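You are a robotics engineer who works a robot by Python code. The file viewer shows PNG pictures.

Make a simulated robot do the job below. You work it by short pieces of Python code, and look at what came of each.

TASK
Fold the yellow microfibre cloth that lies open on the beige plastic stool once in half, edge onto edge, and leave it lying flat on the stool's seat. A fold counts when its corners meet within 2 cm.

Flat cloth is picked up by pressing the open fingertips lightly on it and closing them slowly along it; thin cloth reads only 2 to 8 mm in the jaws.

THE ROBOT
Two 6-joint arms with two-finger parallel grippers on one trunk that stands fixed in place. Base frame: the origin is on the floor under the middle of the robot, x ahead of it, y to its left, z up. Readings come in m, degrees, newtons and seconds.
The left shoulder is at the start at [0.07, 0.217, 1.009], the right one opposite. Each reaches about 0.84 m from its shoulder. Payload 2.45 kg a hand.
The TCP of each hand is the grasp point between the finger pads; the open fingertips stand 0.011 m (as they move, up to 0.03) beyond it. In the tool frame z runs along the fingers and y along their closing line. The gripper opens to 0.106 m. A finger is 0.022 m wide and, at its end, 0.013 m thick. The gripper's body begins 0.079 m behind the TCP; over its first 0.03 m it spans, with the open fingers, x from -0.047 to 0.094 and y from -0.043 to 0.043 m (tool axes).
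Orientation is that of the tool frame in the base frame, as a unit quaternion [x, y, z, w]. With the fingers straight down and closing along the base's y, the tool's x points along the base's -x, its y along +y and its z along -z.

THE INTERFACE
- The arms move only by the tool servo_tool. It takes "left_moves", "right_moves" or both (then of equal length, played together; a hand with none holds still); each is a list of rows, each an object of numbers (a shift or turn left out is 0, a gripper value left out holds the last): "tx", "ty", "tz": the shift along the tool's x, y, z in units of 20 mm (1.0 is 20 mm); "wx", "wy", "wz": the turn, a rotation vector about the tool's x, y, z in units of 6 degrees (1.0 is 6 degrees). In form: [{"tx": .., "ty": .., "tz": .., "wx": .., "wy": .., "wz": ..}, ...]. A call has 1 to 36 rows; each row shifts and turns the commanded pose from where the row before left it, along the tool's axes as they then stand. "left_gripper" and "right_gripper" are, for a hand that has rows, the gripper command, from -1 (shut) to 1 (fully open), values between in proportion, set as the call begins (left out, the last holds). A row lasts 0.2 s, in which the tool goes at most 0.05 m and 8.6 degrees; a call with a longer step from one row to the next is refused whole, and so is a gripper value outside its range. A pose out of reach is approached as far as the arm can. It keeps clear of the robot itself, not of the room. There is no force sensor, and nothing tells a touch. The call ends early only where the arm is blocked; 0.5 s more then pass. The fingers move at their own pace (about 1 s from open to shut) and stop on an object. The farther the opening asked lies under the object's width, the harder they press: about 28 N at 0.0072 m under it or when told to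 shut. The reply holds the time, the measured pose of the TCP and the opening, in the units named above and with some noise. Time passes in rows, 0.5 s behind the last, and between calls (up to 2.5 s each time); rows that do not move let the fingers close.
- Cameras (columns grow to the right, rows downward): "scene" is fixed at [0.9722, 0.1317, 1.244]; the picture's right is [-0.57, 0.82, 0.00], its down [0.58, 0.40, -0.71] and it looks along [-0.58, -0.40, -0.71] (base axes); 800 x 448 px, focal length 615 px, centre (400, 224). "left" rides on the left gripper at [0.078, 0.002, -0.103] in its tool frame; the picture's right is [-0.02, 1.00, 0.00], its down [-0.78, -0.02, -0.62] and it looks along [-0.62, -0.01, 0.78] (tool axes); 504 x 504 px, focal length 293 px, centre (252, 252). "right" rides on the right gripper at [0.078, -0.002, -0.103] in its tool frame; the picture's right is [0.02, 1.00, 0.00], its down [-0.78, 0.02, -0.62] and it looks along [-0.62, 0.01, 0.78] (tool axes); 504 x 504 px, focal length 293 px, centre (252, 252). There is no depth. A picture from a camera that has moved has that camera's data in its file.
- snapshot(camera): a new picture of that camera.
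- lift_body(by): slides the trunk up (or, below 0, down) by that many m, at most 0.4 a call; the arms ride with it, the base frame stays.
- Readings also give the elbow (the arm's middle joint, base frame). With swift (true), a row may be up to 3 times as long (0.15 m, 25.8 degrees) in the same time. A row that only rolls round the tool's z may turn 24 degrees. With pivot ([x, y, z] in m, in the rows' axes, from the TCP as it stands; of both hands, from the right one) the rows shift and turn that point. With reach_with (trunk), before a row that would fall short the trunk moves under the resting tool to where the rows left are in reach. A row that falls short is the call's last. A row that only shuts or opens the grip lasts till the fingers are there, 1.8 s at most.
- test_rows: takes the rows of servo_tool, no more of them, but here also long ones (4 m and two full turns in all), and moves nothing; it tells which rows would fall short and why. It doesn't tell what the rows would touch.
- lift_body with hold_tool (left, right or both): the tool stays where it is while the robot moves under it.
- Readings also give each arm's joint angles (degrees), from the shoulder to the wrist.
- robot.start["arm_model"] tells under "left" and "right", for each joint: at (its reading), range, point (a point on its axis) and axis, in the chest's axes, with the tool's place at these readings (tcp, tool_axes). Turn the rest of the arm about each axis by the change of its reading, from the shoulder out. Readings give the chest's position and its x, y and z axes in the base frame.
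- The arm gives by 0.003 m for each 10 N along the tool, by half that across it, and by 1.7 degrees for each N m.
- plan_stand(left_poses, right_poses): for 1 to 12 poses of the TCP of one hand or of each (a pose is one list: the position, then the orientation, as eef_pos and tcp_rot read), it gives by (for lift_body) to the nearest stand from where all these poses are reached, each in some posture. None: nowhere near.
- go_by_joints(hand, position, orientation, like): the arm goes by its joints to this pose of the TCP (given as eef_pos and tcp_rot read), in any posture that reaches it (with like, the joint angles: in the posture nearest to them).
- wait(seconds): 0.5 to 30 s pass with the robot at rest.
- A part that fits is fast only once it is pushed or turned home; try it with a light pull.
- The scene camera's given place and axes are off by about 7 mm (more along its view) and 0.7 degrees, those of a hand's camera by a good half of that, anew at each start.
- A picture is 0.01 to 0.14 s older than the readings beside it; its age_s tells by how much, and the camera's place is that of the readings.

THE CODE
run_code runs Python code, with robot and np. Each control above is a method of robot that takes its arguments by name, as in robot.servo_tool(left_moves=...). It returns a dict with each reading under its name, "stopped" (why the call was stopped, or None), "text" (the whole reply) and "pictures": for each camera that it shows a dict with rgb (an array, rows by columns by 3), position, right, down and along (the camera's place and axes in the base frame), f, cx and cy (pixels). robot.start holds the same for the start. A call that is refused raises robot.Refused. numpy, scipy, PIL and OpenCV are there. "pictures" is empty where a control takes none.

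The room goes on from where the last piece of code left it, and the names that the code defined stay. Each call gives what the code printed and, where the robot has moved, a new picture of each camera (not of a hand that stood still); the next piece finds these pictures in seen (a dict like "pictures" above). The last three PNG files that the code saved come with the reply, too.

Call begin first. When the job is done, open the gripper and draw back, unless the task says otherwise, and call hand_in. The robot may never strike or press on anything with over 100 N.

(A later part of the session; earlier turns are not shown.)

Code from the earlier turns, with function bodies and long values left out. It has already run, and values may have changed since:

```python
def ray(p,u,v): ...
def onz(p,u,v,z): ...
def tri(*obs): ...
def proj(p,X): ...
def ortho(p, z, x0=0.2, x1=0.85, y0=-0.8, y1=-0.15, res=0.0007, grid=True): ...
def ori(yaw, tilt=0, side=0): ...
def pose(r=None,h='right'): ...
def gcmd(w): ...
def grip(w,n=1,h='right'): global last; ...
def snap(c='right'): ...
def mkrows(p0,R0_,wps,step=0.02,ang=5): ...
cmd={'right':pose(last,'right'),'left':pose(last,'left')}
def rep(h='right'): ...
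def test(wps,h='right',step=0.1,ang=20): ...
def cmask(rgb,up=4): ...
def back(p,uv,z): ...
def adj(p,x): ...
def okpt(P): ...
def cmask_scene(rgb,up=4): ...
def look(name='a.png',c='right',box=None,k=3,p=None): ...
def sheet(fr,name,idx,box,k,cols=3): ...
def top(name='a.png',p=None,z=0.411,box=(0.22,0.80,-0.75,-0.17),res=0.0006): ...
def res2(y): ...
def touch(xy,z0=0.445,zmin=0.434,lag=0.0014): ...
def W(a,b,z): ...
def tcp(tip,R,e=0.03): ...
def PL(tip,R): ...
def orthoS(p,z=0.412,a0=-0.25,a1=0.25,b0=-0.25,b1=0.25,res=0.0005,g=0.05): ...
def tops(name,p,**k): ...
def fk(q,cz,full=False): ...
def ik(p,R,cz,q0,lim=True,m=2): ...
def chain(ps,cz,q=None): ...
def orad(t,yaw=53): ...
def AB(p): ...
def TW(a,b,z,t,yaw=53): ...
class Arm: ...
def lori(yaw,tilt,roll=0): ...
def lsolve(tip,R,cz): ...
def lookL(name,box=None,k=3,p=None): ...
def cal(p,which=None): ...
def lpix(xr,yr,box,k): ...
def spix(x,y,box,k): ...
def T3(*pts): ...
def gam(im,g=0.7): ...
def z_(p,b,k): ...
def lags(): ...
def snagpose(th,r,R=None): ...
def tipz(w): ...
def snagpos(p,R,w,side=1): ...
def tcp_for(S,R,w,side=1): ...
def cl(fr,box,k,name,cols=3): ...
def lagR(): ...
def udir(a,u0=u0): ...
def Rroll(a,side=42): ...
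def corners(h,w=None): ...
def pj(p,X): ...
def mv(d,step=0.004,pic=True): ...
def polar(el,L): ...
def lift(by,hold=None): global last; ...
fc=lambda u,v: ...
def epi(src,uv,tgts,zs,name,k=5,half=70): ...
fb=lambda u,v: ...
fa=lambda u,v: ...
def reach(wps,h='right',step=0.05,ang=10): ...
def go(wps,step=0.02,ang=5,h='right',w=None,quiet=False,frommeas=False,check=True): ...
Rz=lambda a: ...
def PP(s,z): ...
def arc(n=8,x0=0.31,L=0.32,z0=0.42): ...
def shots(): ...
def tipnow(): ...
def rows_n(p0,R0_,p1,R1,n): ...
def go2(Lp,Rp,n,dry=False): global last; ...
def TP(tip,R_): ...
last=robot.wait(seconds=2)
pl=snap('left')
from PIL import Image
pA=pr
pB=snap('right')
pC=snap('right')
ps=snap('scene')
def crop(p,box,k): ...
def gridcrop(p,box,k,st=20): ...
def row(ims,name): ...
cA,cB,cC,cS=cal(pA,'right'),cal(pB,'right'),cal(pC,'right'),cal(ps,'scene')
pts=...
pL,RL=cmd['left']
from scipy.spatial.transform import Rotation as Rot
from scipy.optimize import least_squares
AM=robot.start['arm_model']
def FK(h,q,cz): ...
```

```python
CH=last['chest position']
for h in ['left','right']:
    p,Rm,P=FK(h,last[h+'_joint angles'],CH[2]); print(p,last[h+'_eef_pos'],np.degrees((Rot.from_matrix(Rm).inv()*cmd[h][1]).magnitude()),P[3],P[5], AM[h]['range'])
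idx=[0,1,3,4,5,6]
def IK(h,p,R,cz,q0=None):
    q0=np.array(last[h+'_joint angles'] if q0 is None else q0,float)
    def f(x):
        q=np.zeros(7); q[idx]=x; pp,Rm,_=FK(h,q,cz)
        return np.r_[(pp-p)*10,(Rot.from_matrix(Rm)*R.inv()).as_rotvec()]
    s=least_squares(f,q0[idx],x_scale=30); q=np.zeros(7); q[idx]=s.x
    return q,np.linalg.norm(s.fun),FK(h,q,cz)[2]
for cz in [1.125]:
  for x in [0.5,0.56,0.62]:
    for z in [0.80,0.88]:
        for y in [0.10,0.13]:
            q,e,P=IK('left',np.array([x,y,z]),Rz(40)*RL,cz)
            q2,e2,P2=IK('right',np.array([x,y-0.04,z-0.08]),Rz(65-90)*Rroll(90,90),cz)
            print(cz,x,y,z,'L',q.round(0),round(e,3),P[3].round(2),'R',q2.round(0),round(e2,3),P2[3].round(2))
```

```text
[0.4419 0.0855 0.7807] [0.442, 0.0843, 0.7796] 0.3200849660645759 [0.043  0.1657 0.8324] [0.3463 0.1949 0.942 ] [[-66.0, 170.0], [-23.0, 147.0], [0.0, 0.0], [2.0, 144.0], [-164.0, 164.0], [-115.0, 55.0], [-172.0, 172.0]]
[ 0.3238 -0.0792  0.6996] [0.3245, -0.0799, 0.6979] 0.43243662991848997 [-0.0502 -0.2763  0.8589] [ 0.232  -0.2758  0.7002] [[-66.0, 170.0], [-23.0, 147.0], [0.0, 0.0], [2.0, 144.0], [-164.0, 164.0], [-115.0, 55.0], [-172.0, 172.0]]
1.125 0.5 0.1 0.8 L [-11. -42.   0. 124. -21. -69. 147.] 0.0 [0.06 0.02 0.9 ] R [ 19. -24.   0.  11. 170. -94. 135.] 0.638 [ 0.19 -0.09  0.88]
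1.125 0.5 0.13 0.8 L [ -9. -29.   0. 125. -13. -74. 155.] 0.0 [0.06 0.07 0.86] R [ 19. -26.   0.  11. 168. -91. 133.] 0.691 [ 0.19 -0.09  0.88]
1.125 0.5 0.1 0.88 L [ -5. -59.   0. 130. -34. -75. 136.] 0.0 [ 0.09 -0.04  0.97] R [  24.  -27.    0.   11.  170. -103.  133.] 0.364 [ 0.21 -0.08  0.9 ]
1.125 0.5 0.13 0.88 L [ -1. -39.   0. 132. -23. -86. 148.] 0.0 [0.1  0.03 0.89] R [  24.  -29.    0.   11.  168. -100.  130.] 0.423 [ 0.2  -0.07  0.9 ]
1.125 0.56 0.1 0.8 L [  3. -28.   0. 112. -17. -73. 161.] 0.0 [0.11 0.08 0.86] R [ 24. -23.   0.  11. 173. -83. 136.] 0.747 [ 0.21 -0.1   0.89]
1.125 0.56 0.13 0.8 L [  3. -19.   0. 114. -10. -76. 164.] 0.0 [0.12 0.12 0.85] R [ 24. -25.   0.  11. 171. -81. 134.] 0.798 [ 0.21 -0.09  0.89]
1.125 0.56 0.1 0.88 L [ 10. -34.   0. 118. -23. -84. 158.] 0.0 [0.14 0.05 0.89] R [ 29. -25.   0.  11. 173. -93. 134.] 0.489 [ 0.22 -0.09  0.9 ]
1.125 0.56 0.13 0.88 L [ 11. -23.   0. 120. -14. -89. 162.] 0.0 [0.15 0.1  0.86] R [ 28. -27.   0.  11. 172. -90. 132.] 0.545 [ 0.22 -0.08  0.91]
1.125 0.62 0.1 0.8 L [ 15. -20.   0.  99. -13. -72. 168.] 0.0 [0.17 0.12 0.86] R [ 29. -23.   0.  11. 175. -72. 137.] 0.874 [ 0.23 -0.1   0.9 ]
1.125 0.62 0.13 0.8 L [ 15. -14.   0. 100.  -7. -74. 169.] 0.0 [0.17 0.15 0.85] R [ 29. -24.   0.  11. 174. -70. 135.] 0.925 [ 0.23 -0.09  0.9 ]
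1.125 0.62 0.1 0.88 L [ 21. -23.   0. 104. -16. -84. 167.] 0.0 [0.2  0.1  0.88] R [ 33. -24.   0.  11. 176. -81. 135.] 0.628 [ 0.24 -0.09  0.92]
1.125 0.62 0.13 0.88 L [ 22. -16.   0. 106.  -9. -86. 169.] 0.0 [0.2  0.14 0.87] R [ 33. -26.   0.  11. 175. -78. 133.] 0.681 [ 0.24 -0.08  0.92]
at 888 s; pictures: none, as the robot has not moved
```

```python
rel=np.array([0.421,0.060,0.701])-pL
def RRh(hd,pitch): return Rz(hd-90)*Rroll(90,90-pitch)
print(RRh(65,25).as_matrix().round(2))
res=[]
qL0=np.array([15,-10,0,100,-7,-74,160.]);qR0=np.array([0,5,0,70,110,-66,63.])
for th in [20,30,40]:
  for x in [0.48,0.52,0.56,0.60]:
    for z in [0.80,0.88,0.96]:
        RLn=Rz(th)*RL
        # smallest y with J2>=-8
        for y in np.arange(0.06,0.22,0.02):
            q,e,P=IK('left',np.array([x,y,z]),RLn,1.125,qL0)
            if e<1e-3 and q[1]>=-8 and abs(q[6])<166: break
        else: continue
        M=np.array([x,y,z])+Rz(th).apply(rel)
        for dh in [30,45]:
            R2=RRh(th+dh,25)
            q2,e2,P2=IK('right',M-R2.apply([0,0,0.008]),R2,1.125,qR0)
            if e2<1e-3: print(th,x,round(y,2),z,'L',q.round(0),'dh',dh,'R',q2.round(0))
```

```text
[[ 0.75  0.38  0.54]
 [-0.54  0.82  0.17]
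 [-0.38 -0.42  0.82]]
20 0.48 0.14 0.96 L [  16.   -5.    0.  137.   15. -115.  162.] dh 30 R [  6. -35.   0.  42. 153. -91. 108.]
20 0.48 0.14 0.96 L [  16.   -5.    0.  137.   15. -115.  162.] dh 45 R [  2. -33.   0.  50. 145. -86. 126.]
20 0.52 0.14 0.96 L [  21.   -4.    0.  128.   16. -111.  163.] dh 30 R [ 22. -32.   0.  22. 162. -96. 104.]
20 0.52 0.14 0.96 L [  21.   -4.    0.  128.   16. -111.  163.] dh 45 R [ 14. -30.   0.  37. 151. -87. 123.]
at 888 s; pictures: none, as the robot has not moved
```

```python
R0=Rot.from_quat([0,1,0,0])
print(np.degrees((Rz(-25)*Rroll(90,90)*cmd['right'][1].inv()).magnitude()), np.degrees((lori(-49,42,-180)*cmd['left'][1].inv()).magnitude()))
print(RRh(65,25).as_matrix().round(2))
for th in [0,20,30,40]:
  for x in [0.46,0.50,0.54,0.58]:
    for z in [0.80,0.88,0.96]:
        RLn=Rz(th)*RL
        for y in np.arange(0.06,0.22,0.01):
            q,e,P=IK('left',np.array([x,y,z]),RLn,1.125,qL0)
            if e<1e-3 and q[1]>=-8 and abs(q[6])<168: break
        else: continue
        M=np.array([x,y,z])+Rz(th).apply(rel)
        for dh in [30,45]:
            R2=RRh(th+dh,25)
            q2,e2,P2=IK('right',M-R2.apply([0,0,0.008]),R2,1.125,qR0)
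            if e2<1e-3 and q2[1]>-20: print(th,x,round(y,2),z,'L',q.round(0),'dh',dh,'R',q2.round(0))
```

```text
0.0 0.330004339725929
[[ 0.18  0.91  0.38]
 [ 0.38 -0.42  0.82]
 [ 0.91  0.   -0.42]]
20 0.58 0.12 0.8 L [ 11.  -7.   0. 107.  13. -80. 152.] dh 45 R [ 13. -17.   0.  74.  46. -63. 102.]
30 0.54 0.15 0.8 L [  2.  -7.   0. 118.   7. -80. 160.] dh 45 R [ 13. -19.   0.  73.  46. -70.  97.]
30 0.58 0.14 0.8 L [  9.  -8.   0. 109.   6. -78. 160.] dh 45 R [ 22. -16.   0.  62.  51. -68.  95.]
30 0.58 0.15 0.88 L [ 17.  -6.   0. 115.   7. -92. 163.] dh 45 R [ 22. -20.   0.  76.  43. -76. 106.]
at 888 s; pictures: none, as the robot has not moved
```

```python
for th in [-15,0,10]:
  for x in [0.50,0.54,0.58,0.62]:
    for z in [0.78,0.86]:
        RLn=Rz(th)*RL
        for y in np.arange(-0.04,0.22,0.01):
            q,e,P=IK('left',np.array([x,y,z]),RLn,1.125,qL0)
            if e<1e-3 and q[1]>=-9 and abs(q[6])<168: break
        else: continue
        M=np.array([x,y,z])+Rz(th).apply(rel)
        for dh in [30,45]:
            R2=RRh(th+dh,25)
            q2,e2,P2=IK('right',M-R2.apply([0,0,0.008]),R2,1.125,qR0)
            if e2<1e-3 and q2[1]>-26: print(th,x,round(y,2),z,'L',q.round(0),'dh',dh,'R',q2.round(0))
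```

```text
-15 0.58 0.04 0.78 L [ 21.  -8.   0.  89.  28. -88. 122.] dh 45 R [ -9. -26.   0.  93.  28. -35. 117.]
-15 0.62 0.03 0.78 L [ 29.  -8.   0.  77.  29. -84. 122.] dh 45 R [ -0. -21.   0.  86.  29. -34. 123.]
0 0.54 0.08 0.78 L [  8.  -7.   0. 106.  24. -86. 135.] dh 45 R [ -9. -25.   0.  94.  37. -49. 106.]
0 0.58 0.07 0.78 L [ 15.  -8.   0.  97.  23. -83. 135.] dh 45 R [ -1. -20.   0.  87.  39. -47. 109.]
0 0.62 0.06 0.78 L [ 23.  -8.   0.  86.  22. -80. 134.] dh 30 R [  1. -24.   0.  82.  26. -32. 123.]
0 0.62 0.06 0.78 L [ 23.  -8.   0.  86.  22. -80. 134.] dh 45 R [  7. -16.   0.  78.  42. -45. 111.]
0 0.62 0.07 0.86 L [ 28.  -7.   0.  93.  23. -91. 140.] dh 45 R [  7. -22.   0.  92.  30. -56. 121.]
10 0.54 0.1 0.78 L [  5.  -7.   0. 110.  19. -82. 143.] dh 45 R [ -2. -21.   0.  88.  41. -56. 103.]
10 0.58 0.09 0.78 L [ 12.  -8.   0. 101.  18. -80. 143.] dh 30 R [ -2. -25.   0.  86.  33. -41. 111.]
10 0.58 0.09 0.78 L [ 12.  -8.   0. 101.  18. -80. 143.] dh 45 R [  6. -17.   0.  80.  45. -54. 104.]
10 0.58 0.1 0.86 L [ 18.  -7.   0. 108.  18. -92. 148.] dh 45 R [  5. -23.   0.  94.  34. -64. 114.]
10 0.62 0.08 0.78 L [ 19.  -8.   0.  91.  17. -77. 143.] dh 30 R [  6. -20.   0.  78.  36. -40. 114.]
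10 0.62 0.08 0.78 L [ 19.  -8.   0.  91.  17. -77. 143.] dh 45 R [ 14. -14.   0.  70.  49. -52. 104.]
10 0.62 0.09 0.86 L [ 25.  -8.   0.  98.  17. -89. 147.] dh 45 R [ 13. -18.   0.  85.  38. -62. 116.]
at 888 s; pictures: none, as the robot has not moved
```

```python
def okr(wps,h): 
    t=reach(wps,h); return ('fall short' not in t), t
for th,x,z in [(0,0.60,0.78),(10,0.60,0.78),(10,0.62,0.80),(20,0.60,0.80),(20,0.63,0.82)]:
    RLn=Rz(th)*RL
    best=None
    for y in np.arange(0.14,-0.04,-0.02):
        ok,t=okr([(np.array([x,0.14,z]),RLn),(np.array([x,y,z]),RLn)],'left')
        if not ok: break
        best=y
    print(th,x,z,'ymin',best,t[:110])
```

```text
0 0.6 0.78 ymin 0.06 left hand would fall short: row 6 (row 6: the arm would meet the robot's body; short by 0.009 m and 0.0 degree
10 0.6 0.78 ymin 0.08 left hand would fall short: row 6 (row 6: the arm would meet the robot's body; short by 0.014 m and 0.0 degree
10 0.62 0.8 ymin 0.08 left hand would fall short: row 6 (row 6: the arm would meet the robot's body; short by 0.006 m and 0.0 degree
20 0.6 0.8 ymin 0.1 left hand would fall short: row 6 (row 6: the arm would meet the robot's body; short by 0.02 m and 0.0 degrees
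20 0.63 0.82 ymin 0.1 left hand would fall short: row 7 (row 7: the arm would meet the robot's body; short by 0.01 m and 0.0 degrees
at 888 s; pictures: scene
```

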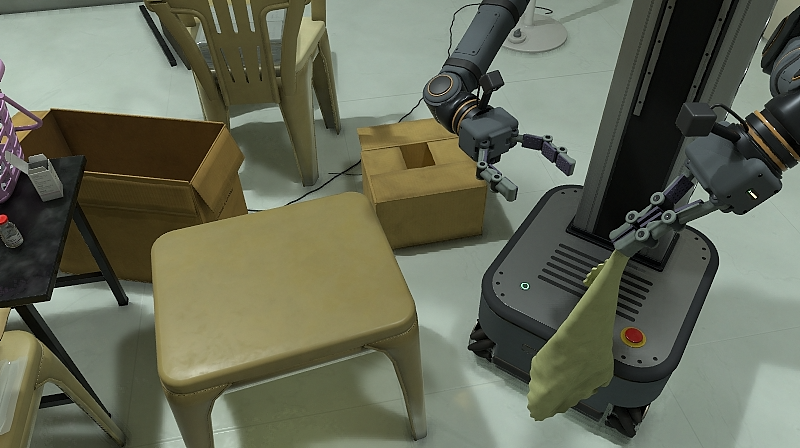

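```python
print('table corner',tri((pl,187,24),(cA,460,194)))
out=[]
for tl in [42,55]:
 for th in [0,10,20,30]:
  for x in [0.60,0.64,0.68]:
    for z in [0.78,0.84]:
        RLn=lori(-49+th,tl,-180)
        for y in np.arange(-0.02,0.22,0.01):
            q,e,P=IK('left',np.array([x,y,z]),RLn,1.125,qL0)
            if e<1e-3 and q[1]>=-9 and abs(q[6])<168: break
        else: continue
        M=np.array([x,y,z])+Rz(th).apply(rel)
        for dh in [20,30,40,50]:
            R2=RRh(th+dh,20)
            q2,e2,P2=IK('right',M-R2.apply([0,0,0.008]),R2,1.125,np.array([15,-10,0,60,45,-50,105.]))
            if e2<1e-3 and q2[1]>-9: print(tl,th,x,round(y,2),z,'L',q.round(0),'dh',dh,'R',q2.round(0)); break
```

```text
table corner (array([ 0.6427, -0.0498,  0.6314]), [np.float64(0.0008300929994498924), np.float64(0.0008300929994498353)])
42 0 0.68 0.04 0.78 L [ 35.  -9.   0.  66.  23. -72. 133.] dh 50 R [ 23.  -8.   0.  56.  65. -45.  95.]
42 10 0.68 0.07 0.78 L [ 31.  -8.   0.  73.  18. -71. 142.] dh 50 R [ 34.  -8.   0.  39.  71. -51.  85.]
42 10 0.68 0.07 0.84 L [ 34.  -8.   0.  79.  17. -79. 146.] dh 50 R [ 29.  -9.   0.  58.  60. -57. 100.]
42 20 0.64 0.1 0.78 L [ 20.  -8.   0.  89.  12. -73. 152.] dh 50 R [ 34.  -9.   0.  39.  69. -59.  82.]
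42 20 0.68 0.1 0.84 L [ 32.  -8.   0.  84.  12. -78. 154.] dh 50 R [ 42.  -9.   0.  37.  66. -61.  89.]
55 0 0.64 0.03 0.78 L [ 21.  -8.   0.  82.  34. -66. 128.] dh 50 R [ 13.  -8.   0.  69.  62. -48.  99.]
55 0 0.68 0.02 0.78 L [ 30.  -8.   0.  69.  35. -62. 126.] dh 50 R [ 23.  -6.   0.  57.  67. -46.  95.]
55 0 0.68 0.03 0.84 L [ 31.  -8.   0.  77.  33. -70. 132.] dh 50 R [ 21.  -8.   0.  71.  55. -51. 109.]
55 10 0.64 0.06 0.78 L [ 17.  -8.   0.  88.  28. -62. 137.] dh 50 R [ 22.  -8.   0.  58.  65. -55.  92.]
55 10 0.64 0.06 0.84 L [ 20.  -9.   0.  95.  25. -70. 142.] dh 50 R [ 19.  -9.   0.  72.  57. -60. 104.]
55 10 0.68 0.05 0.78 L [ 25.  -8.   0.  76.  28. -58. 136.] dh 40 R [ 25.  -9.   0.  54.  65. -44.  94.]
55 10 0.68 0.05 0.84 L [ 27.  -9.   0.  84.  25. -66. 141.] dh 50 R [ 29.  -6.   0.  59.  62. -58. 100.]
55 20 0.64 0.09 0.78 L [ 13.  -8.   0.  92.  21. -58. 146.] dh 50 R [ 34.  -8.   0.  40.  69. -60.  82.]
55 20 0.68 0.08 0.78 L [ 21.  -8.   0.  82.  20. -55. 146.] dh 40 R [ 37.  -8.   0.  35.  72. -50.  83.]
55 20 0.68 0.08 0.84 L [ 24.  -9.   0.  89.  17. -64. 150.] dh 50 R [ 41.  -7.   0.  39.  67. -63.  89.]
at 888 s; pictures: none, as the robot has not moved
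```

```python
row([gridcrop(pB,(364,150,504,300),3),gridcrop(pA,(364,150,504,300),3),gridcrop(pC,(364,150,504,300),3)],'a.png')
print(tri((cA,460,194),(cC,485,198)))
for z in [0.35,0.4,0.45,0.5]: print(z,onz(cA,460,194,z),onz(cA,503,280,z),onz(pl,187,24,z),onz(pl,0,38,z))
print('leg foot',onz(pl,212,138,0),onz(pl,86,150,0))
```

```text
(array([1.1236, 0.1852, 0.4253]), [np.float64(0.0013978989906070645), np.float64(0.0013978989906070632)])
0.35 [1.2952 0.2686 0.35  ] [ 1.0013 -0.0358  0.35  ] [ 0.8577 -0.1955  0.35  ] [1.1298 0.0695 0.35  ]
0.4 [1.1789 0.212  0.4   ] [ 0.9199 -0.0563  0.4   ] [ 0.8196 -0.1697  0.4   ] [1.0673 0.0715 0.4   ]
0.45 [1.0627 0.1554 0.45  ] [ 0.8384 -0.0769  0.45  ] [ 0.7816 -0.144   0.45  ] [1.0049 0.0735 0.45  ]
0.5 [0.9464 0.0987 0.5   ] [ 0.757  -0.0975  0.5   ] [ 0.7435 -0.1182  0.5   ] [0.9425 0.0756 0.5   ]
leg foot [ 0.8107 -0.1386  0.    ] [1.0941 0.1509 0.    ]
at 888 s; pictures: a.png
```

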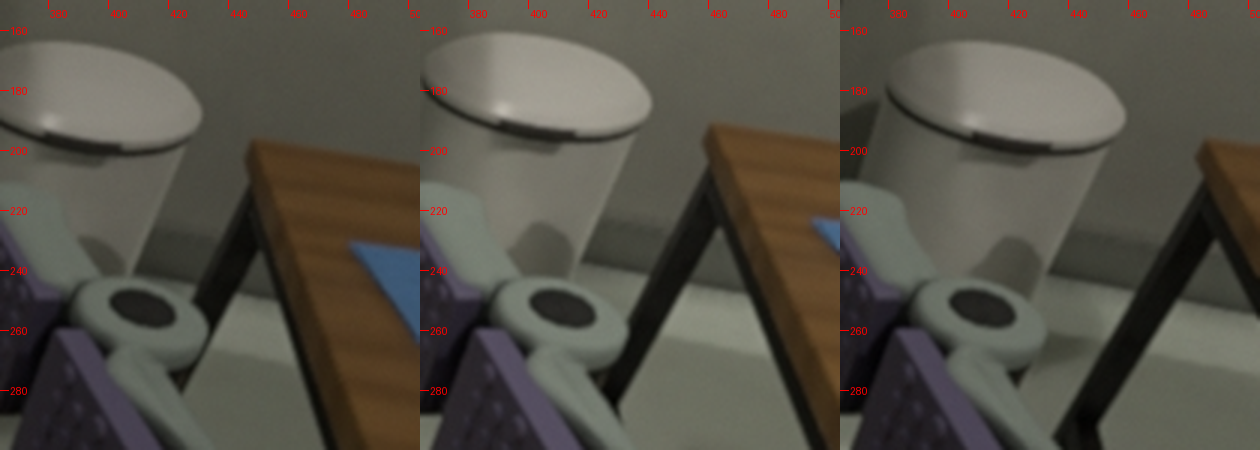

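```python
go([(np.array([0.56,0.10,0.82]),lori(-47,45,-180)),(np.array([0.675,0.058,0.83]),lori(-40,53,-180))],step=0.007,ang=1.0,h='left')
R2=RRh(55,20)
M=np.array([0.675,0.058,0.83])+Rz(9).apply(rel)
print(reach([(np.array([0.40,-0.16,0.74]),RRh(60,15)),(M-R2.apply([0,0,0.12]),R2),(M-R2.apply([0,0,0.005]),R2)],'right'))
go([(np.array([0.40,-0.16,0.74]),RRh(60,15)),(M-R2.apply([0,0,0.12]),R2)],step=0.02,ang=4)
robot.wait(seconds=10)
pA=snap('right');pl=snap('left')
row([gridcrop(pA,(100,0,404,400),2),gridcrop(pl,(100,100,404,500),2)],'a.png')
```

```text
left pos [0.6756 0.059  0.8299] err [ 0.6  1.  -0.1] rot err [-0.2 -0.1 -0.1] w 0.001 J [26.7, -7.2, 0.0, 84.0, 26.1, -68.3, 140.6] elb [0.2286, 0.1804, 0.8753] chest 1.1249 stop None
every row is in reach
right pos [ 0.5903 -0.0614  0.7928] err [-3.2635  0.126   0.3576] rot err [-0.3  0.1  0.2] w 0.0903 J [9.6, 2.3, 0.0, 91.2, 62.6, -62.3, 114.4] elb [0.1509, -0.228, 0.8369] chest 1.1265 stop None
at 910 s; pictures: scene, right, left, a.png
```

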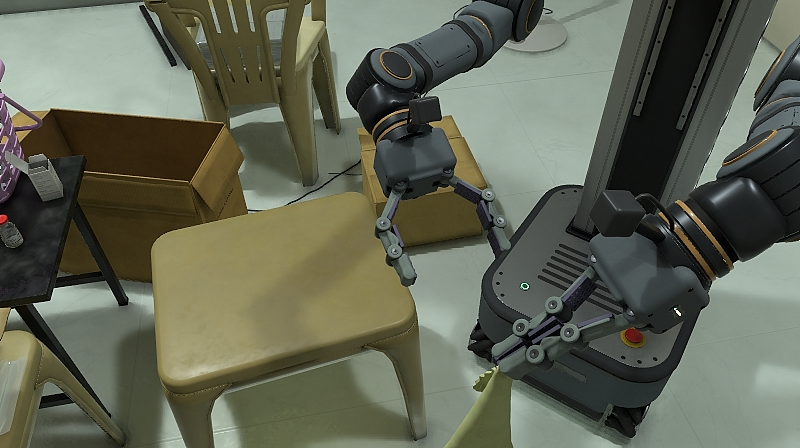

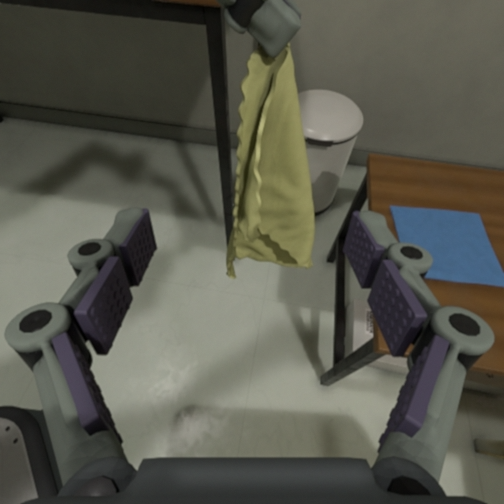

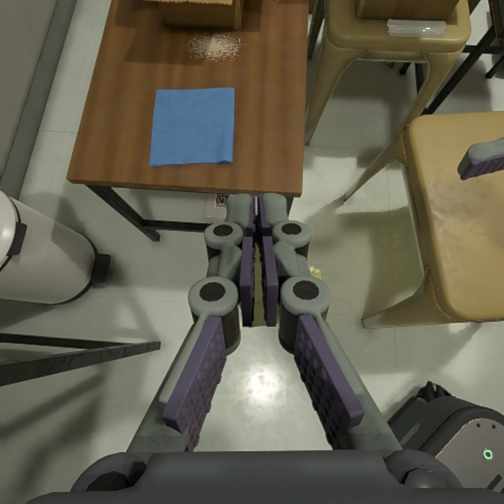

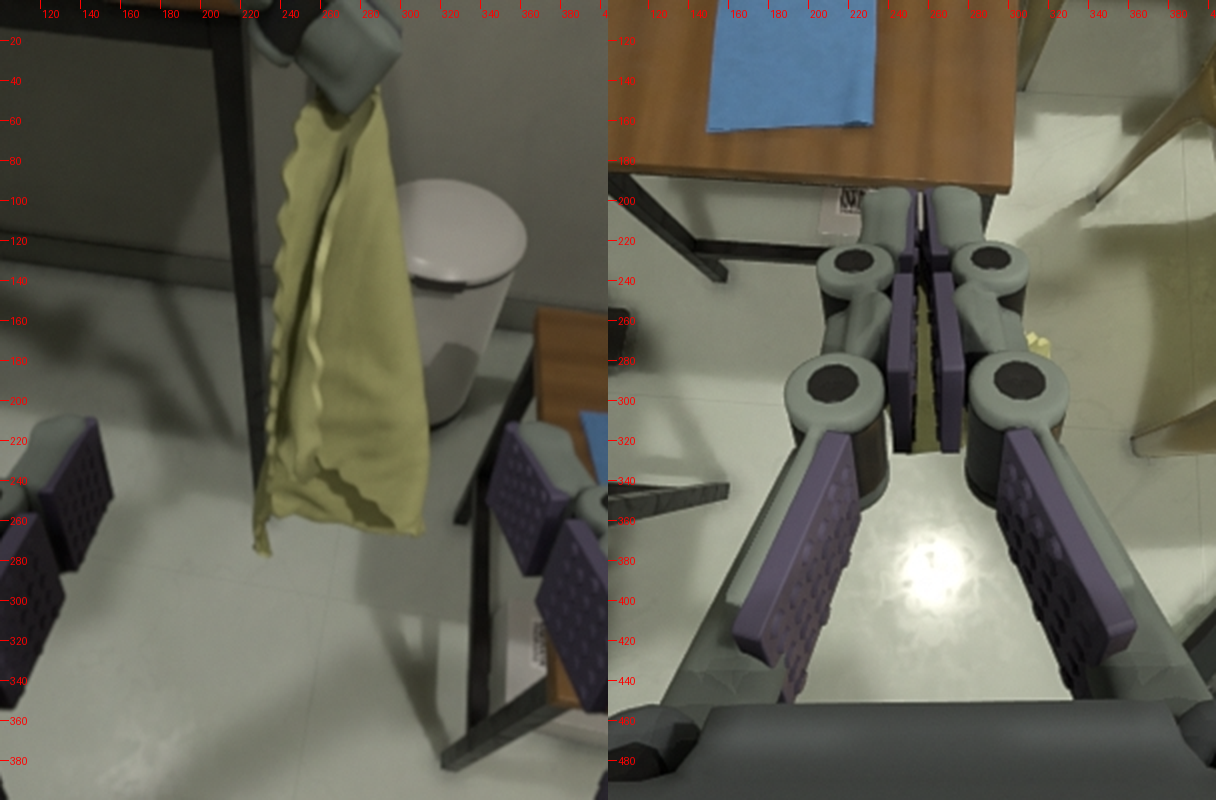

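```python
pr0=M-R2.apply([0,0,0.08])
go([(pr0+R2.apply([0,0.035,0]),R2)],quiet=True,w=0.075)
robot.wait(seconds=1.0); pB=snap('right')
go([(pr0+R2.apply([0,-0.035,0]),R2)],quiet=True)
robot.wait(seconds=1.0); pC=snap('right')
row([gridcrop(pB,(130,20,330,330),3,10),gridcrop(pC,(220,20,420,330),3,10)],'a.png')
```

```text
at 915 s; pictures: scene, right, a.png
```

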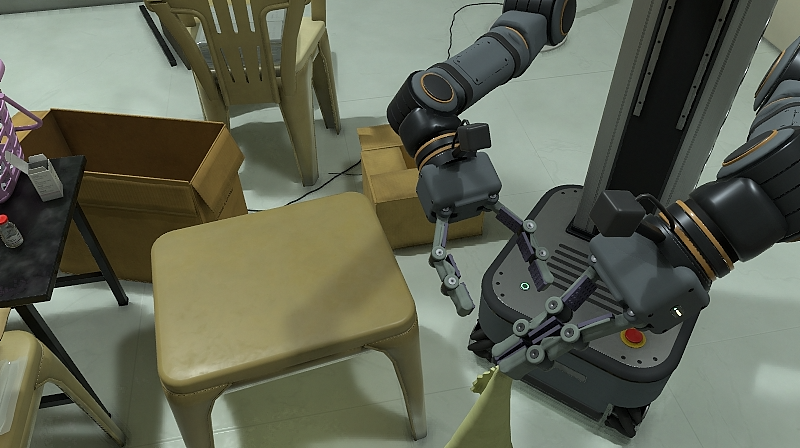

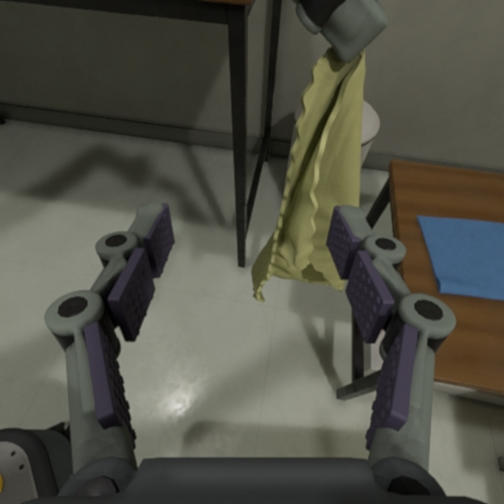

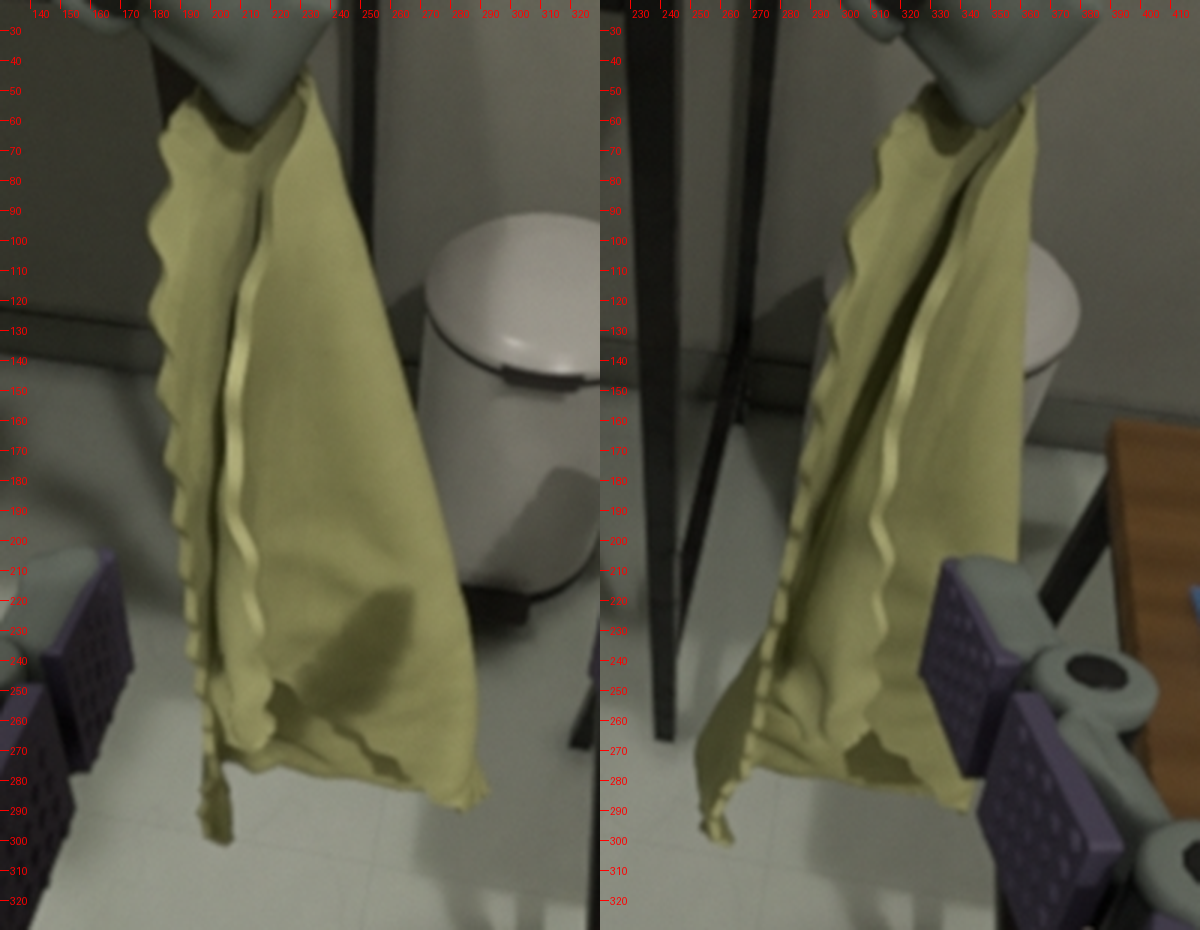

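```python
cB,cC=cal(pB,'right'),cal(pC,'right')
pts={'top':[(231,50),(361,55)],'a':[(219,88),(344,89)],'b':[(212,115),(332,114)],'c':[(208,146),(321,147)],'c2':[(207,160),(317,161)],'d':[(208,176),(316,177)],'d2':[(207,190),(312,193)],'e':[(214,206),(317,206)],'f':[(217,231),(315,232)],'g':[(220,247),(313,249)],'K1':[(214,269),(304,269)],
'l1':[(183,66),(312,70)],'l2':[(179,95),(302,98)],'l3':[(180,121),(297,124)],'l4':[(182,150),(292,150)],'l5':[(185,172),(288,172)],'K3':[(204,301),(261,301)],'K4':[(285,290),(341,290)],'tip':[(212,61),(347,62)]}
E={}
for k,(b,c) in pts.items():
    X_,rs=tri((cB,*b),(cC,*c)); E[k]=X_; print(k,X_,np.round(rs[0],4), 'tool',R2.inv().apply(X_-M).round(4))
print(corners('left'))
```

```text
top [0.694  0.0464 0.8022] 0.001 tool [0.0591 0.0203 0.0139]
a [0.6831 0.0427 0.7883] 0.0002 tool [0.0429 0.0136 0.0099]
b [0.6761 0.0405 0.7766] 0.0002 tool [0.0298 0.009  0.0085]
c [0.6692 0.0368 0.76  ] 0.0004 tool [0.0119 0.0056 0.0076]
c2 [0.6663 0.0347 0.7521] 0.0004 tool [0.0033 0.0044 0.0071]
d [0.6631 0.0296 0.7445] 0.0004 tool [-0.0059  0.0047  0.004 ]
d2 [0.6595 0.0266 0.7356] 0.0011 tool [-0.0158  0.0035  0.0028]
e [0.6598 0.0196 0.7277] 0.0002 tool [-0.0251  0.0077  0.0003]
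f [0.6558 0.0118 0.7107] 0.0006 tool [-0.0441  0.0089 -0.002 ]
g [0.6545 0.0078 0.6954] 0.001 tool [-0.0598  0.0101 -0.0006]
K1 [0.6448 0.0028 0.6805] 0.0003 tool [-0.0771  0.0051 -0.0046]
l1 [0.6704 0.0571 0.7963] 0.0009 tool [ 0.0519 -0.0051  0.0115]
l2 [0.6642 0.0549 0.7838] 0.0007 tool [ 0.0383 -0.0089  0.0107]
l3 [0.6605 0.0517 0.7709] 0.0008 tool [ 0.0246 -0.0101  0.0106]
l4 [0.6568 0.0485 0.755 ] 0.0001 tool [ 0.008  -0.0113  0.0116]
l5 [0.655  0.0469 0.7389] 0.0001 tool [-0.0079 -0.0119  0.0149]
K3 [0.6403 0.0413 0.5443] 0.0004 tool [-0.1952 -0.0207  0.0692]
K4 [ 0.7285 -0.0044  0.549 ] 0.0004 tool [-0.1863  0.0778  0.08  ]
tip [0.6809 0.044  0.8021] 0.0002 tool [0.0558 0.011  0.005 ]
[[0.6989 0.0393 0.8208]
 [0.6888 0.0478 0.8032]
 [0.6995 0.0401 0.8208]
 [0.6894 0.0485 0.8032]]
at 915 s; pictures: none, as the robot has not moved
```

```python
def tp(x,y,z): return (M+R2.apply([x,y,z-0.03]),R2)
go([tp(0.006,0.014,-0.04)],w=0.026,quiet=True,step=0.012)
grip(0.026,2)
go([tp(0.006,0.014,-0.004)],step=0.008)
robot.wait(seconds=1.0); pA=snap('right')
row([gridcrop(pA,(170,60,340,330),4,10)],'a.png')
```

```text
right pos [ 0.6499 -0.0016  0.7694] err [-2.6615  0.0765  0.7332] rot err [ 0.1 -0.2  0.1] w 0.0265 J [21.8, -6.2, 0.0, 70.1, 58.9, -56.3, 106.1] elb [0.2073, -0.1858, 0.8615] chest 1.1265 stop None
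at 919 s; pictures: scene, right, a.png
```

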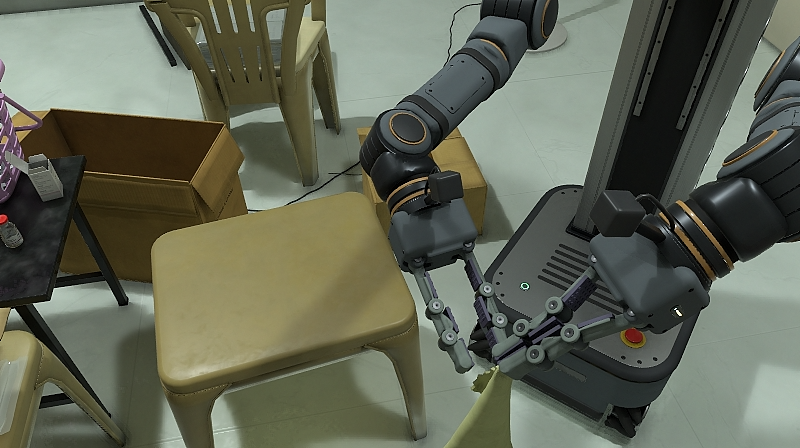

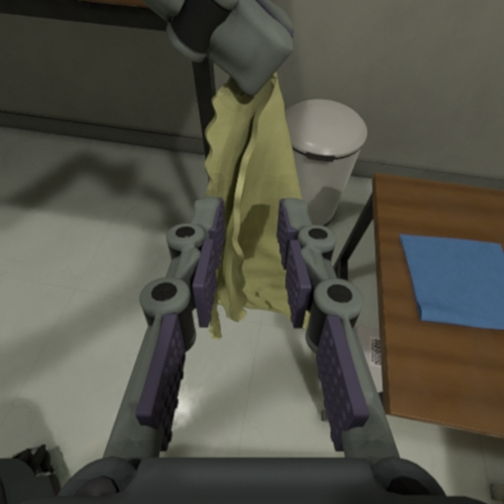

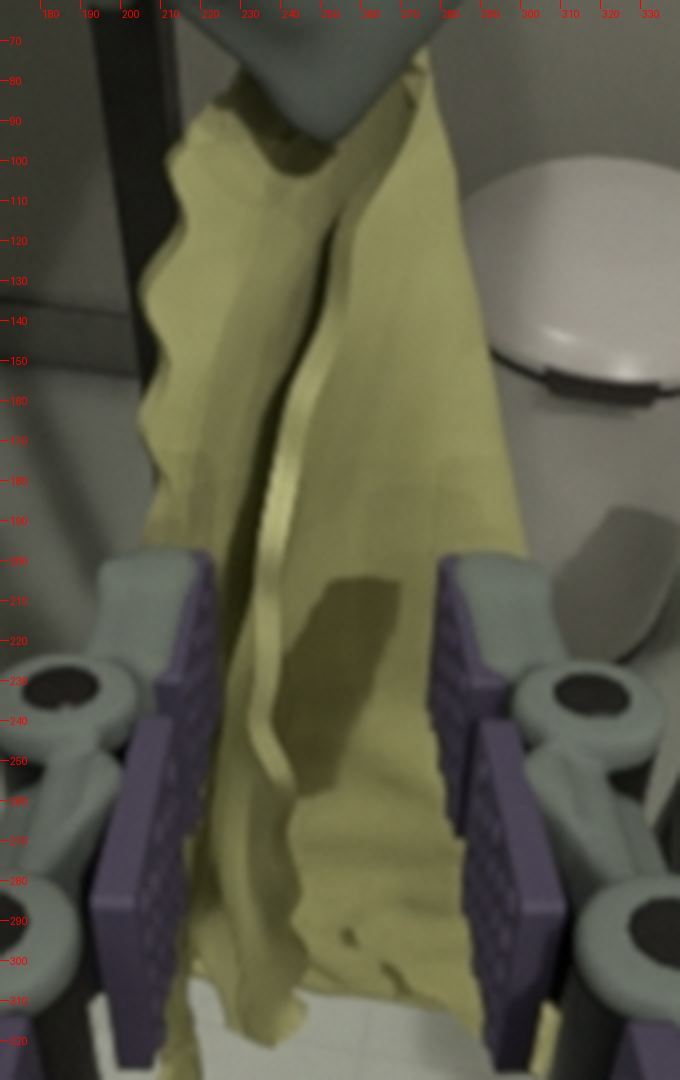

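```python
fr=[]
for z in [0.008,0.018,0.028]:
    go([tp(0.006,0.016,z)],step=0.005,quiet=True)
    robot.wait(seconds=0.5); fr.append(snap('right'))
pl=snap('left');ps=snap('scene')
row([gridcrop(p,(170,90,340,350),3,10) for p in fr],'a.png')
row([gridcrop(pl,(200,160,400,360),3,10),gridcrop(ps,(420,310,560,448),4,10)],'b.png')
```

```text
at 924 s; pictures: scene, right, a.png, b.png
```

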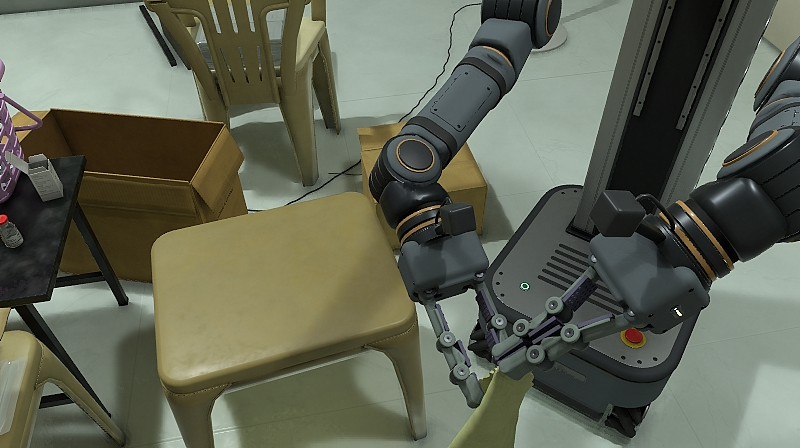

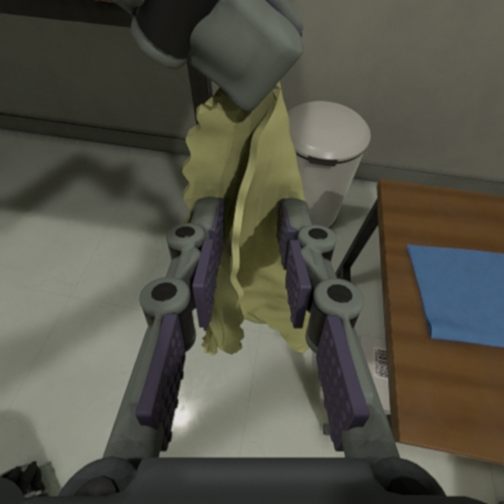

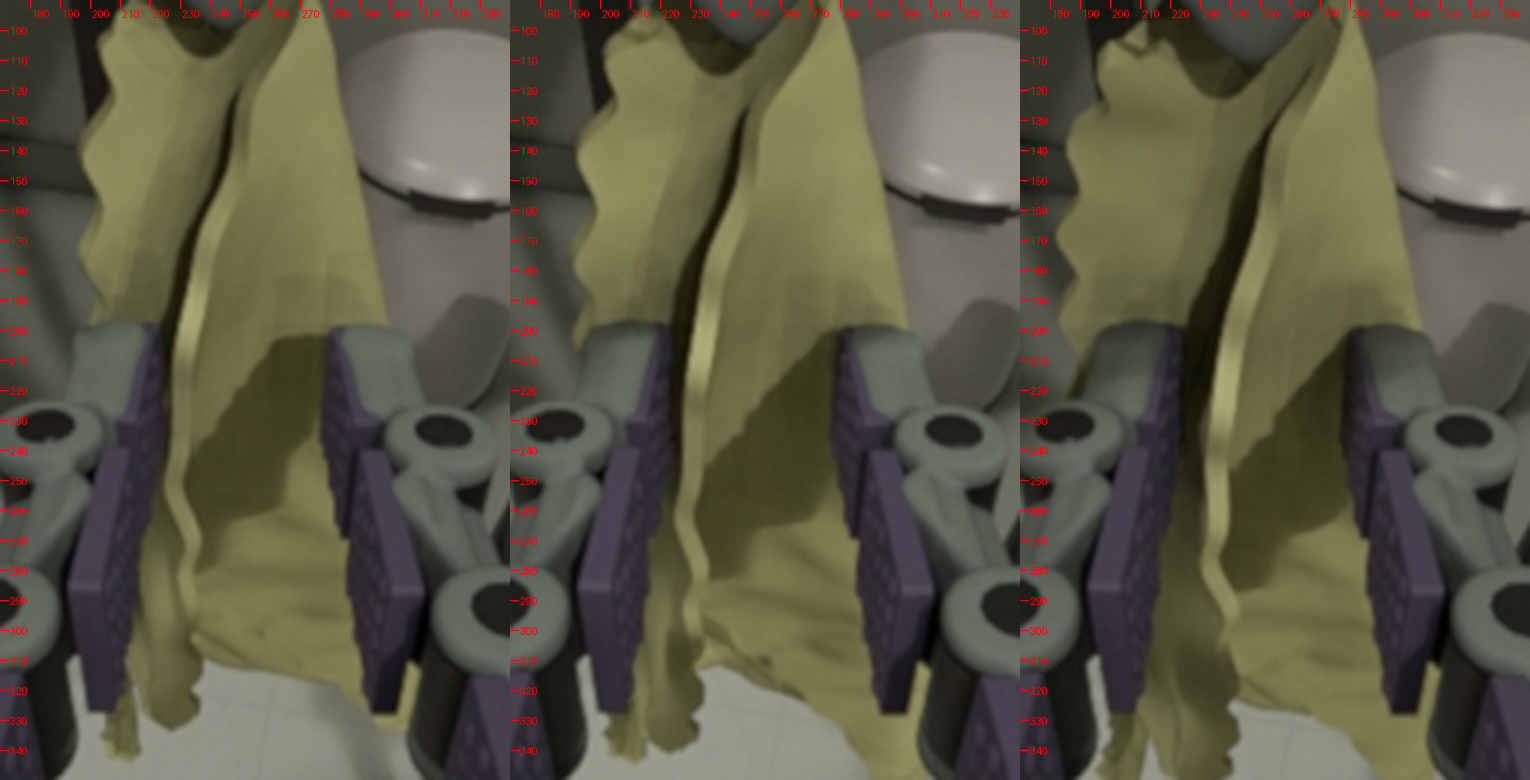

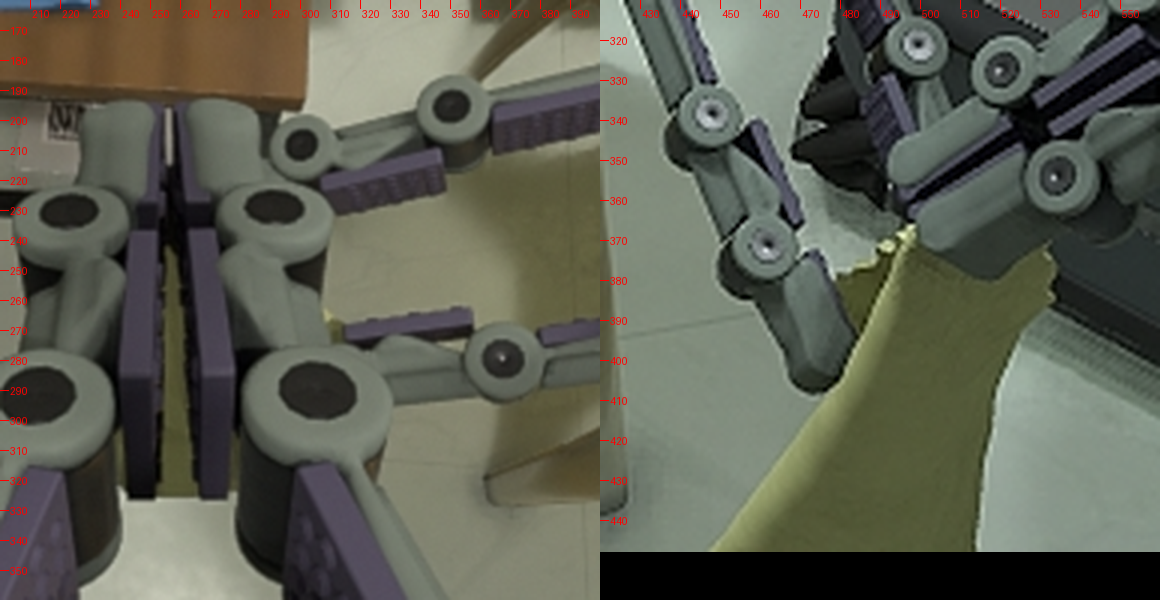

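```python
for p in [pA]+fr:
    c=cal(p,'right'); print([ (k,pj(c,E[k]).round(0).tolist()) for k in ['b','c','d','d2','e','K1']])
rep('right')
```

```text
[('b', [[248.0, 154.0]]), ('c', [[240.0, 191.0]]), ('d', [[239.0, 225.0]]), ('d2', [[236.0, 241.0]]), ('e', [[244.0, 257.0]]), ('K1', [[239.0, 324.0]])]
[('b', [[237.0, 162.0]]), ('c', [[230.0, 201.0]]), ('d', [[228.0, 236.0]]), ('d2', [[226.0, 254.0]]), ('e', [[234.0, 271.0]]), ('K1', [[231.0, 339.0]])]
[('b', [[243.0, 171.0]]), ('c', [[235.0, 211.0]]), ('d', [[233.0, 248.0]]), ('d2', [[231.0, 266.0]]), ('e', [[240.0, 283.0]]), ('K1', [[235.0, 352.0]])]
[('b', [[241.0, 186.0]]), ('c', [[232.0, 227.0]]), ('d', [[231.0, 265.0]]), ('d2', [[228.0, 283.0]]), ('e', [[238.0, 301.0]]), ('K1', [[233.0, 370.0]])]
right pos [0.6677 0.0218 0.7563] err [-3.7473 -0.0084 -1.4222] rot err [-0.  -0.2  0.2] w 0.0265 J [26.8, -8.4, 0.0, 60.2, 59.6, -52.5, 101.9] elb [0.2272, -0.1713, 0.8773] chest 1.1265 stop None
at 924 s; pictures: none, as the robot has not moved
```

```python
go([tp(0.006,0.017,0.035)],step=0.004,quiet=True)
robot.wait(seconds=0.5); fr=[snap('right')]
for w in [0.018,0.011]:
    grip(w,2); fr.append(snap('right'))
row([gridcrop(p,(170,90,340,350),3,10) for p in fr],'a.png')
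for p in fr[:1]:
    c=cal(p,'right'); print([ (k,pj(c,E[k]).round(0).tolist()) for k in ['b','c','d','d2','e','K1']])
rep('right')
```

```text
[('b', [[235.0, 194.0]]), ('c', [[227.0, 236.0]]), ('d', [[226.0, 274.0]]), ('d2', [[224.0, 293.0]]), ('e', [[233.0, 311.0]]), ('K1', [[230.0, 380.0]])]
right pos [0.6729 0.0264 0.7534] err [-3.1394 -0.2231 -1.9281] rot err [ 0.1 -0.   0.1] w 0.01 J [28.1, -8.8, 0.0, 57.9, 59.8, -51.7, 101.2] elb [0.2329, -0.175, 0.8783] chest 1.1265 stop None
at 939 s; pictures: scene, right, a.png
```

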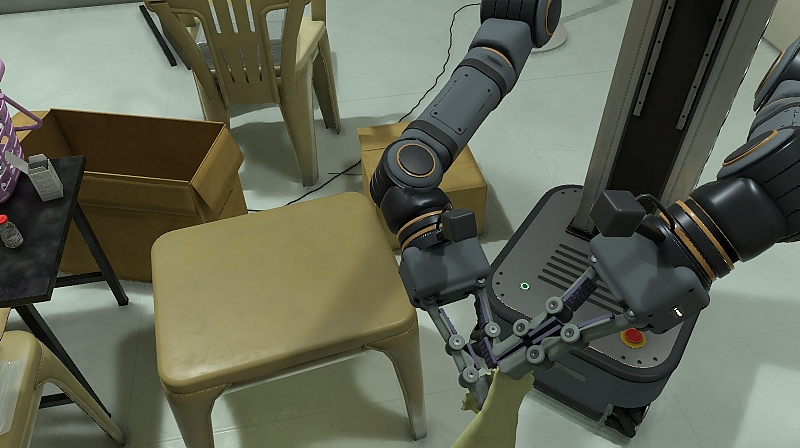

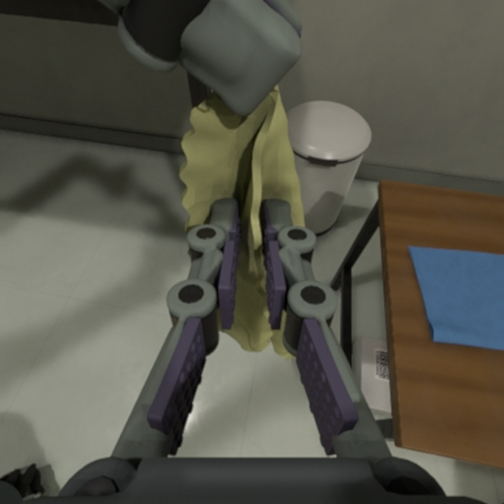

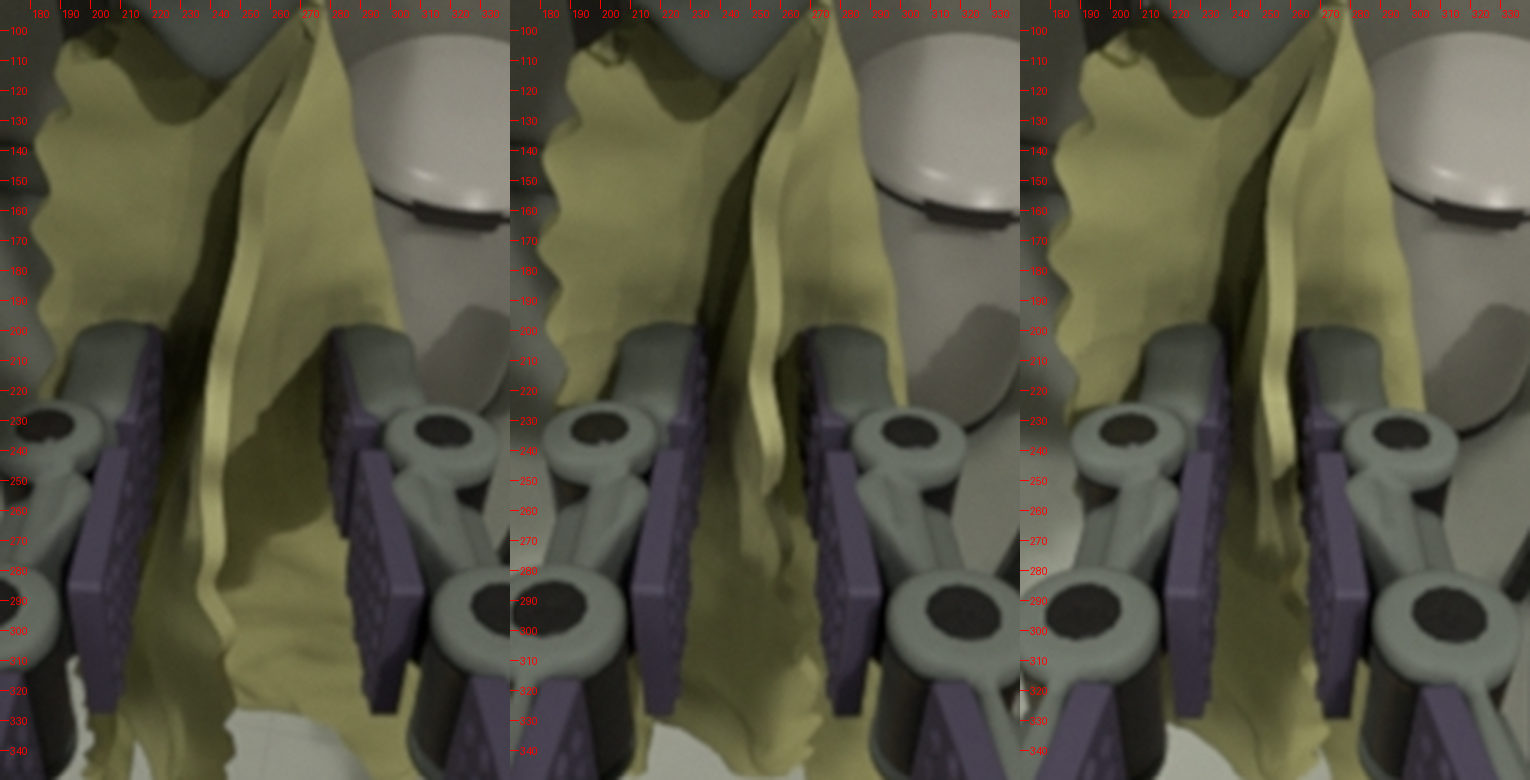

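```python
pl=snap('left');ps=snap('scene');pA=snap('right')
row([gridcrop(pl,(260,190,380,330),5,10),gridcrop(ps,(430,330,550,448),6,10)],'b.png')
def enh(im,g=0.6):
    a=np.asarray(im).astype(float)/255; return Image.fromarray((np.clip(a**g*1.25-0.2,0,1)*255).astype('uint8'))
row([enh(gridcrop(pA,(200,150,310,370),5,10))],'a.png')
```

```text
at 939 s; pictures: b.png, a.png
```

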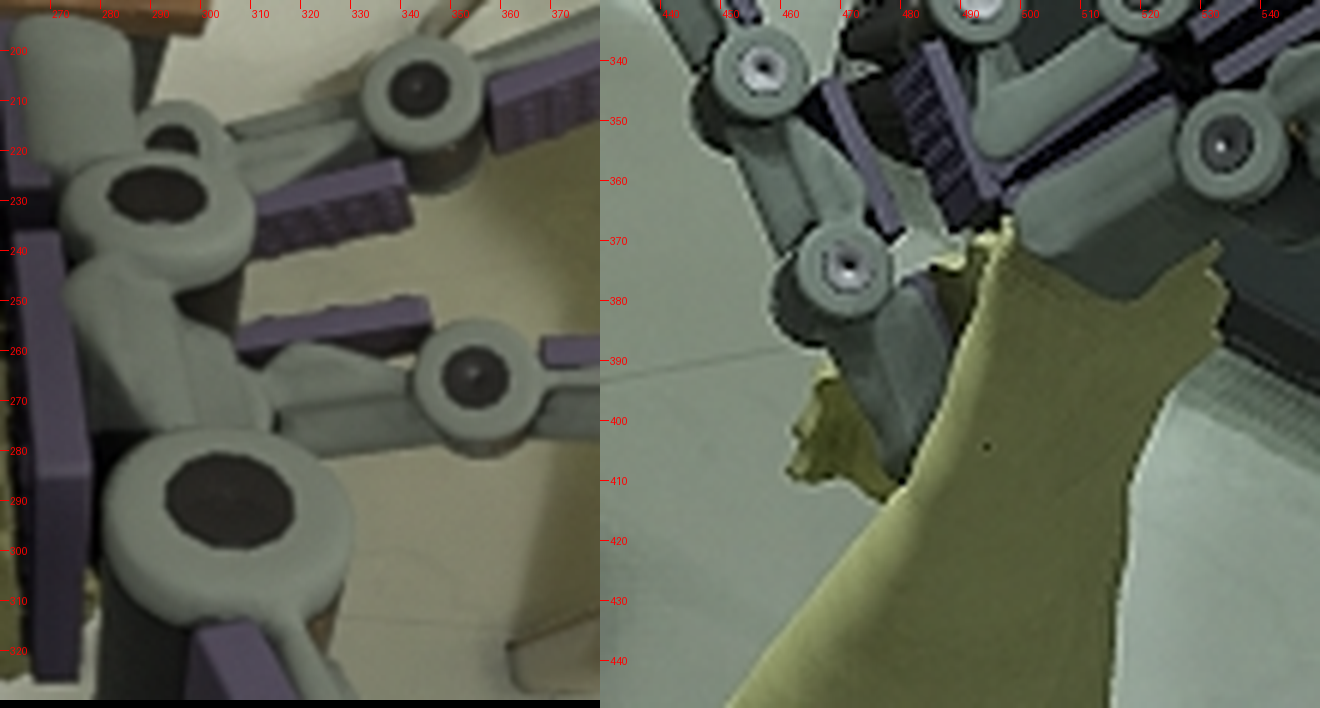

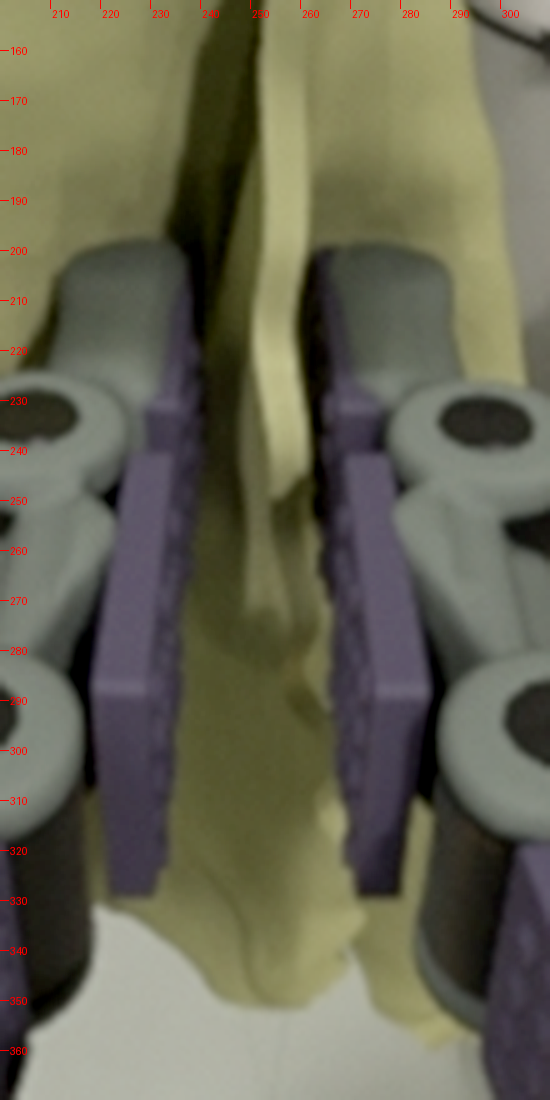

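```python
fr=[]
for w in [0.007,0.0035,0.0]:
    grip(w,2); fr.append(snap('right')); print(last['right_gripper_width'],last['clock'])
row([enh(gridcrop(p,(200,130,310,370),4,10)) for p in fr],'a.png')
rep('right');rep('left')
```

```text
0.0061 944.3
0.0023 946.2
0.0023 951.8
right pos [0.6743 0.0264 0.7555] err [-1.7394 -0.2231  0.1719] rot err [-0.4  0.   0.2] w 0.0023 J [28.2, -8.9, 0.0, 58.1, 59.1, -51.8, 101.6] elb [0.2355, -0.1724, 0.8787] chest 1.1265 stop None
left pos [0.6759 0.0594 0.8299] err [ 0.9  1.4 -0.1] rot err [-0.  -0.1  0.1] w 0.001 J [26.5, -7.3, 0.0, 84.4, 25.9, -68.4, 140.7] elb [0.2275, 0.1795, 0.8734] chest 1.1265 stop None
at 952 s; pictures: scene, right, a.png
```

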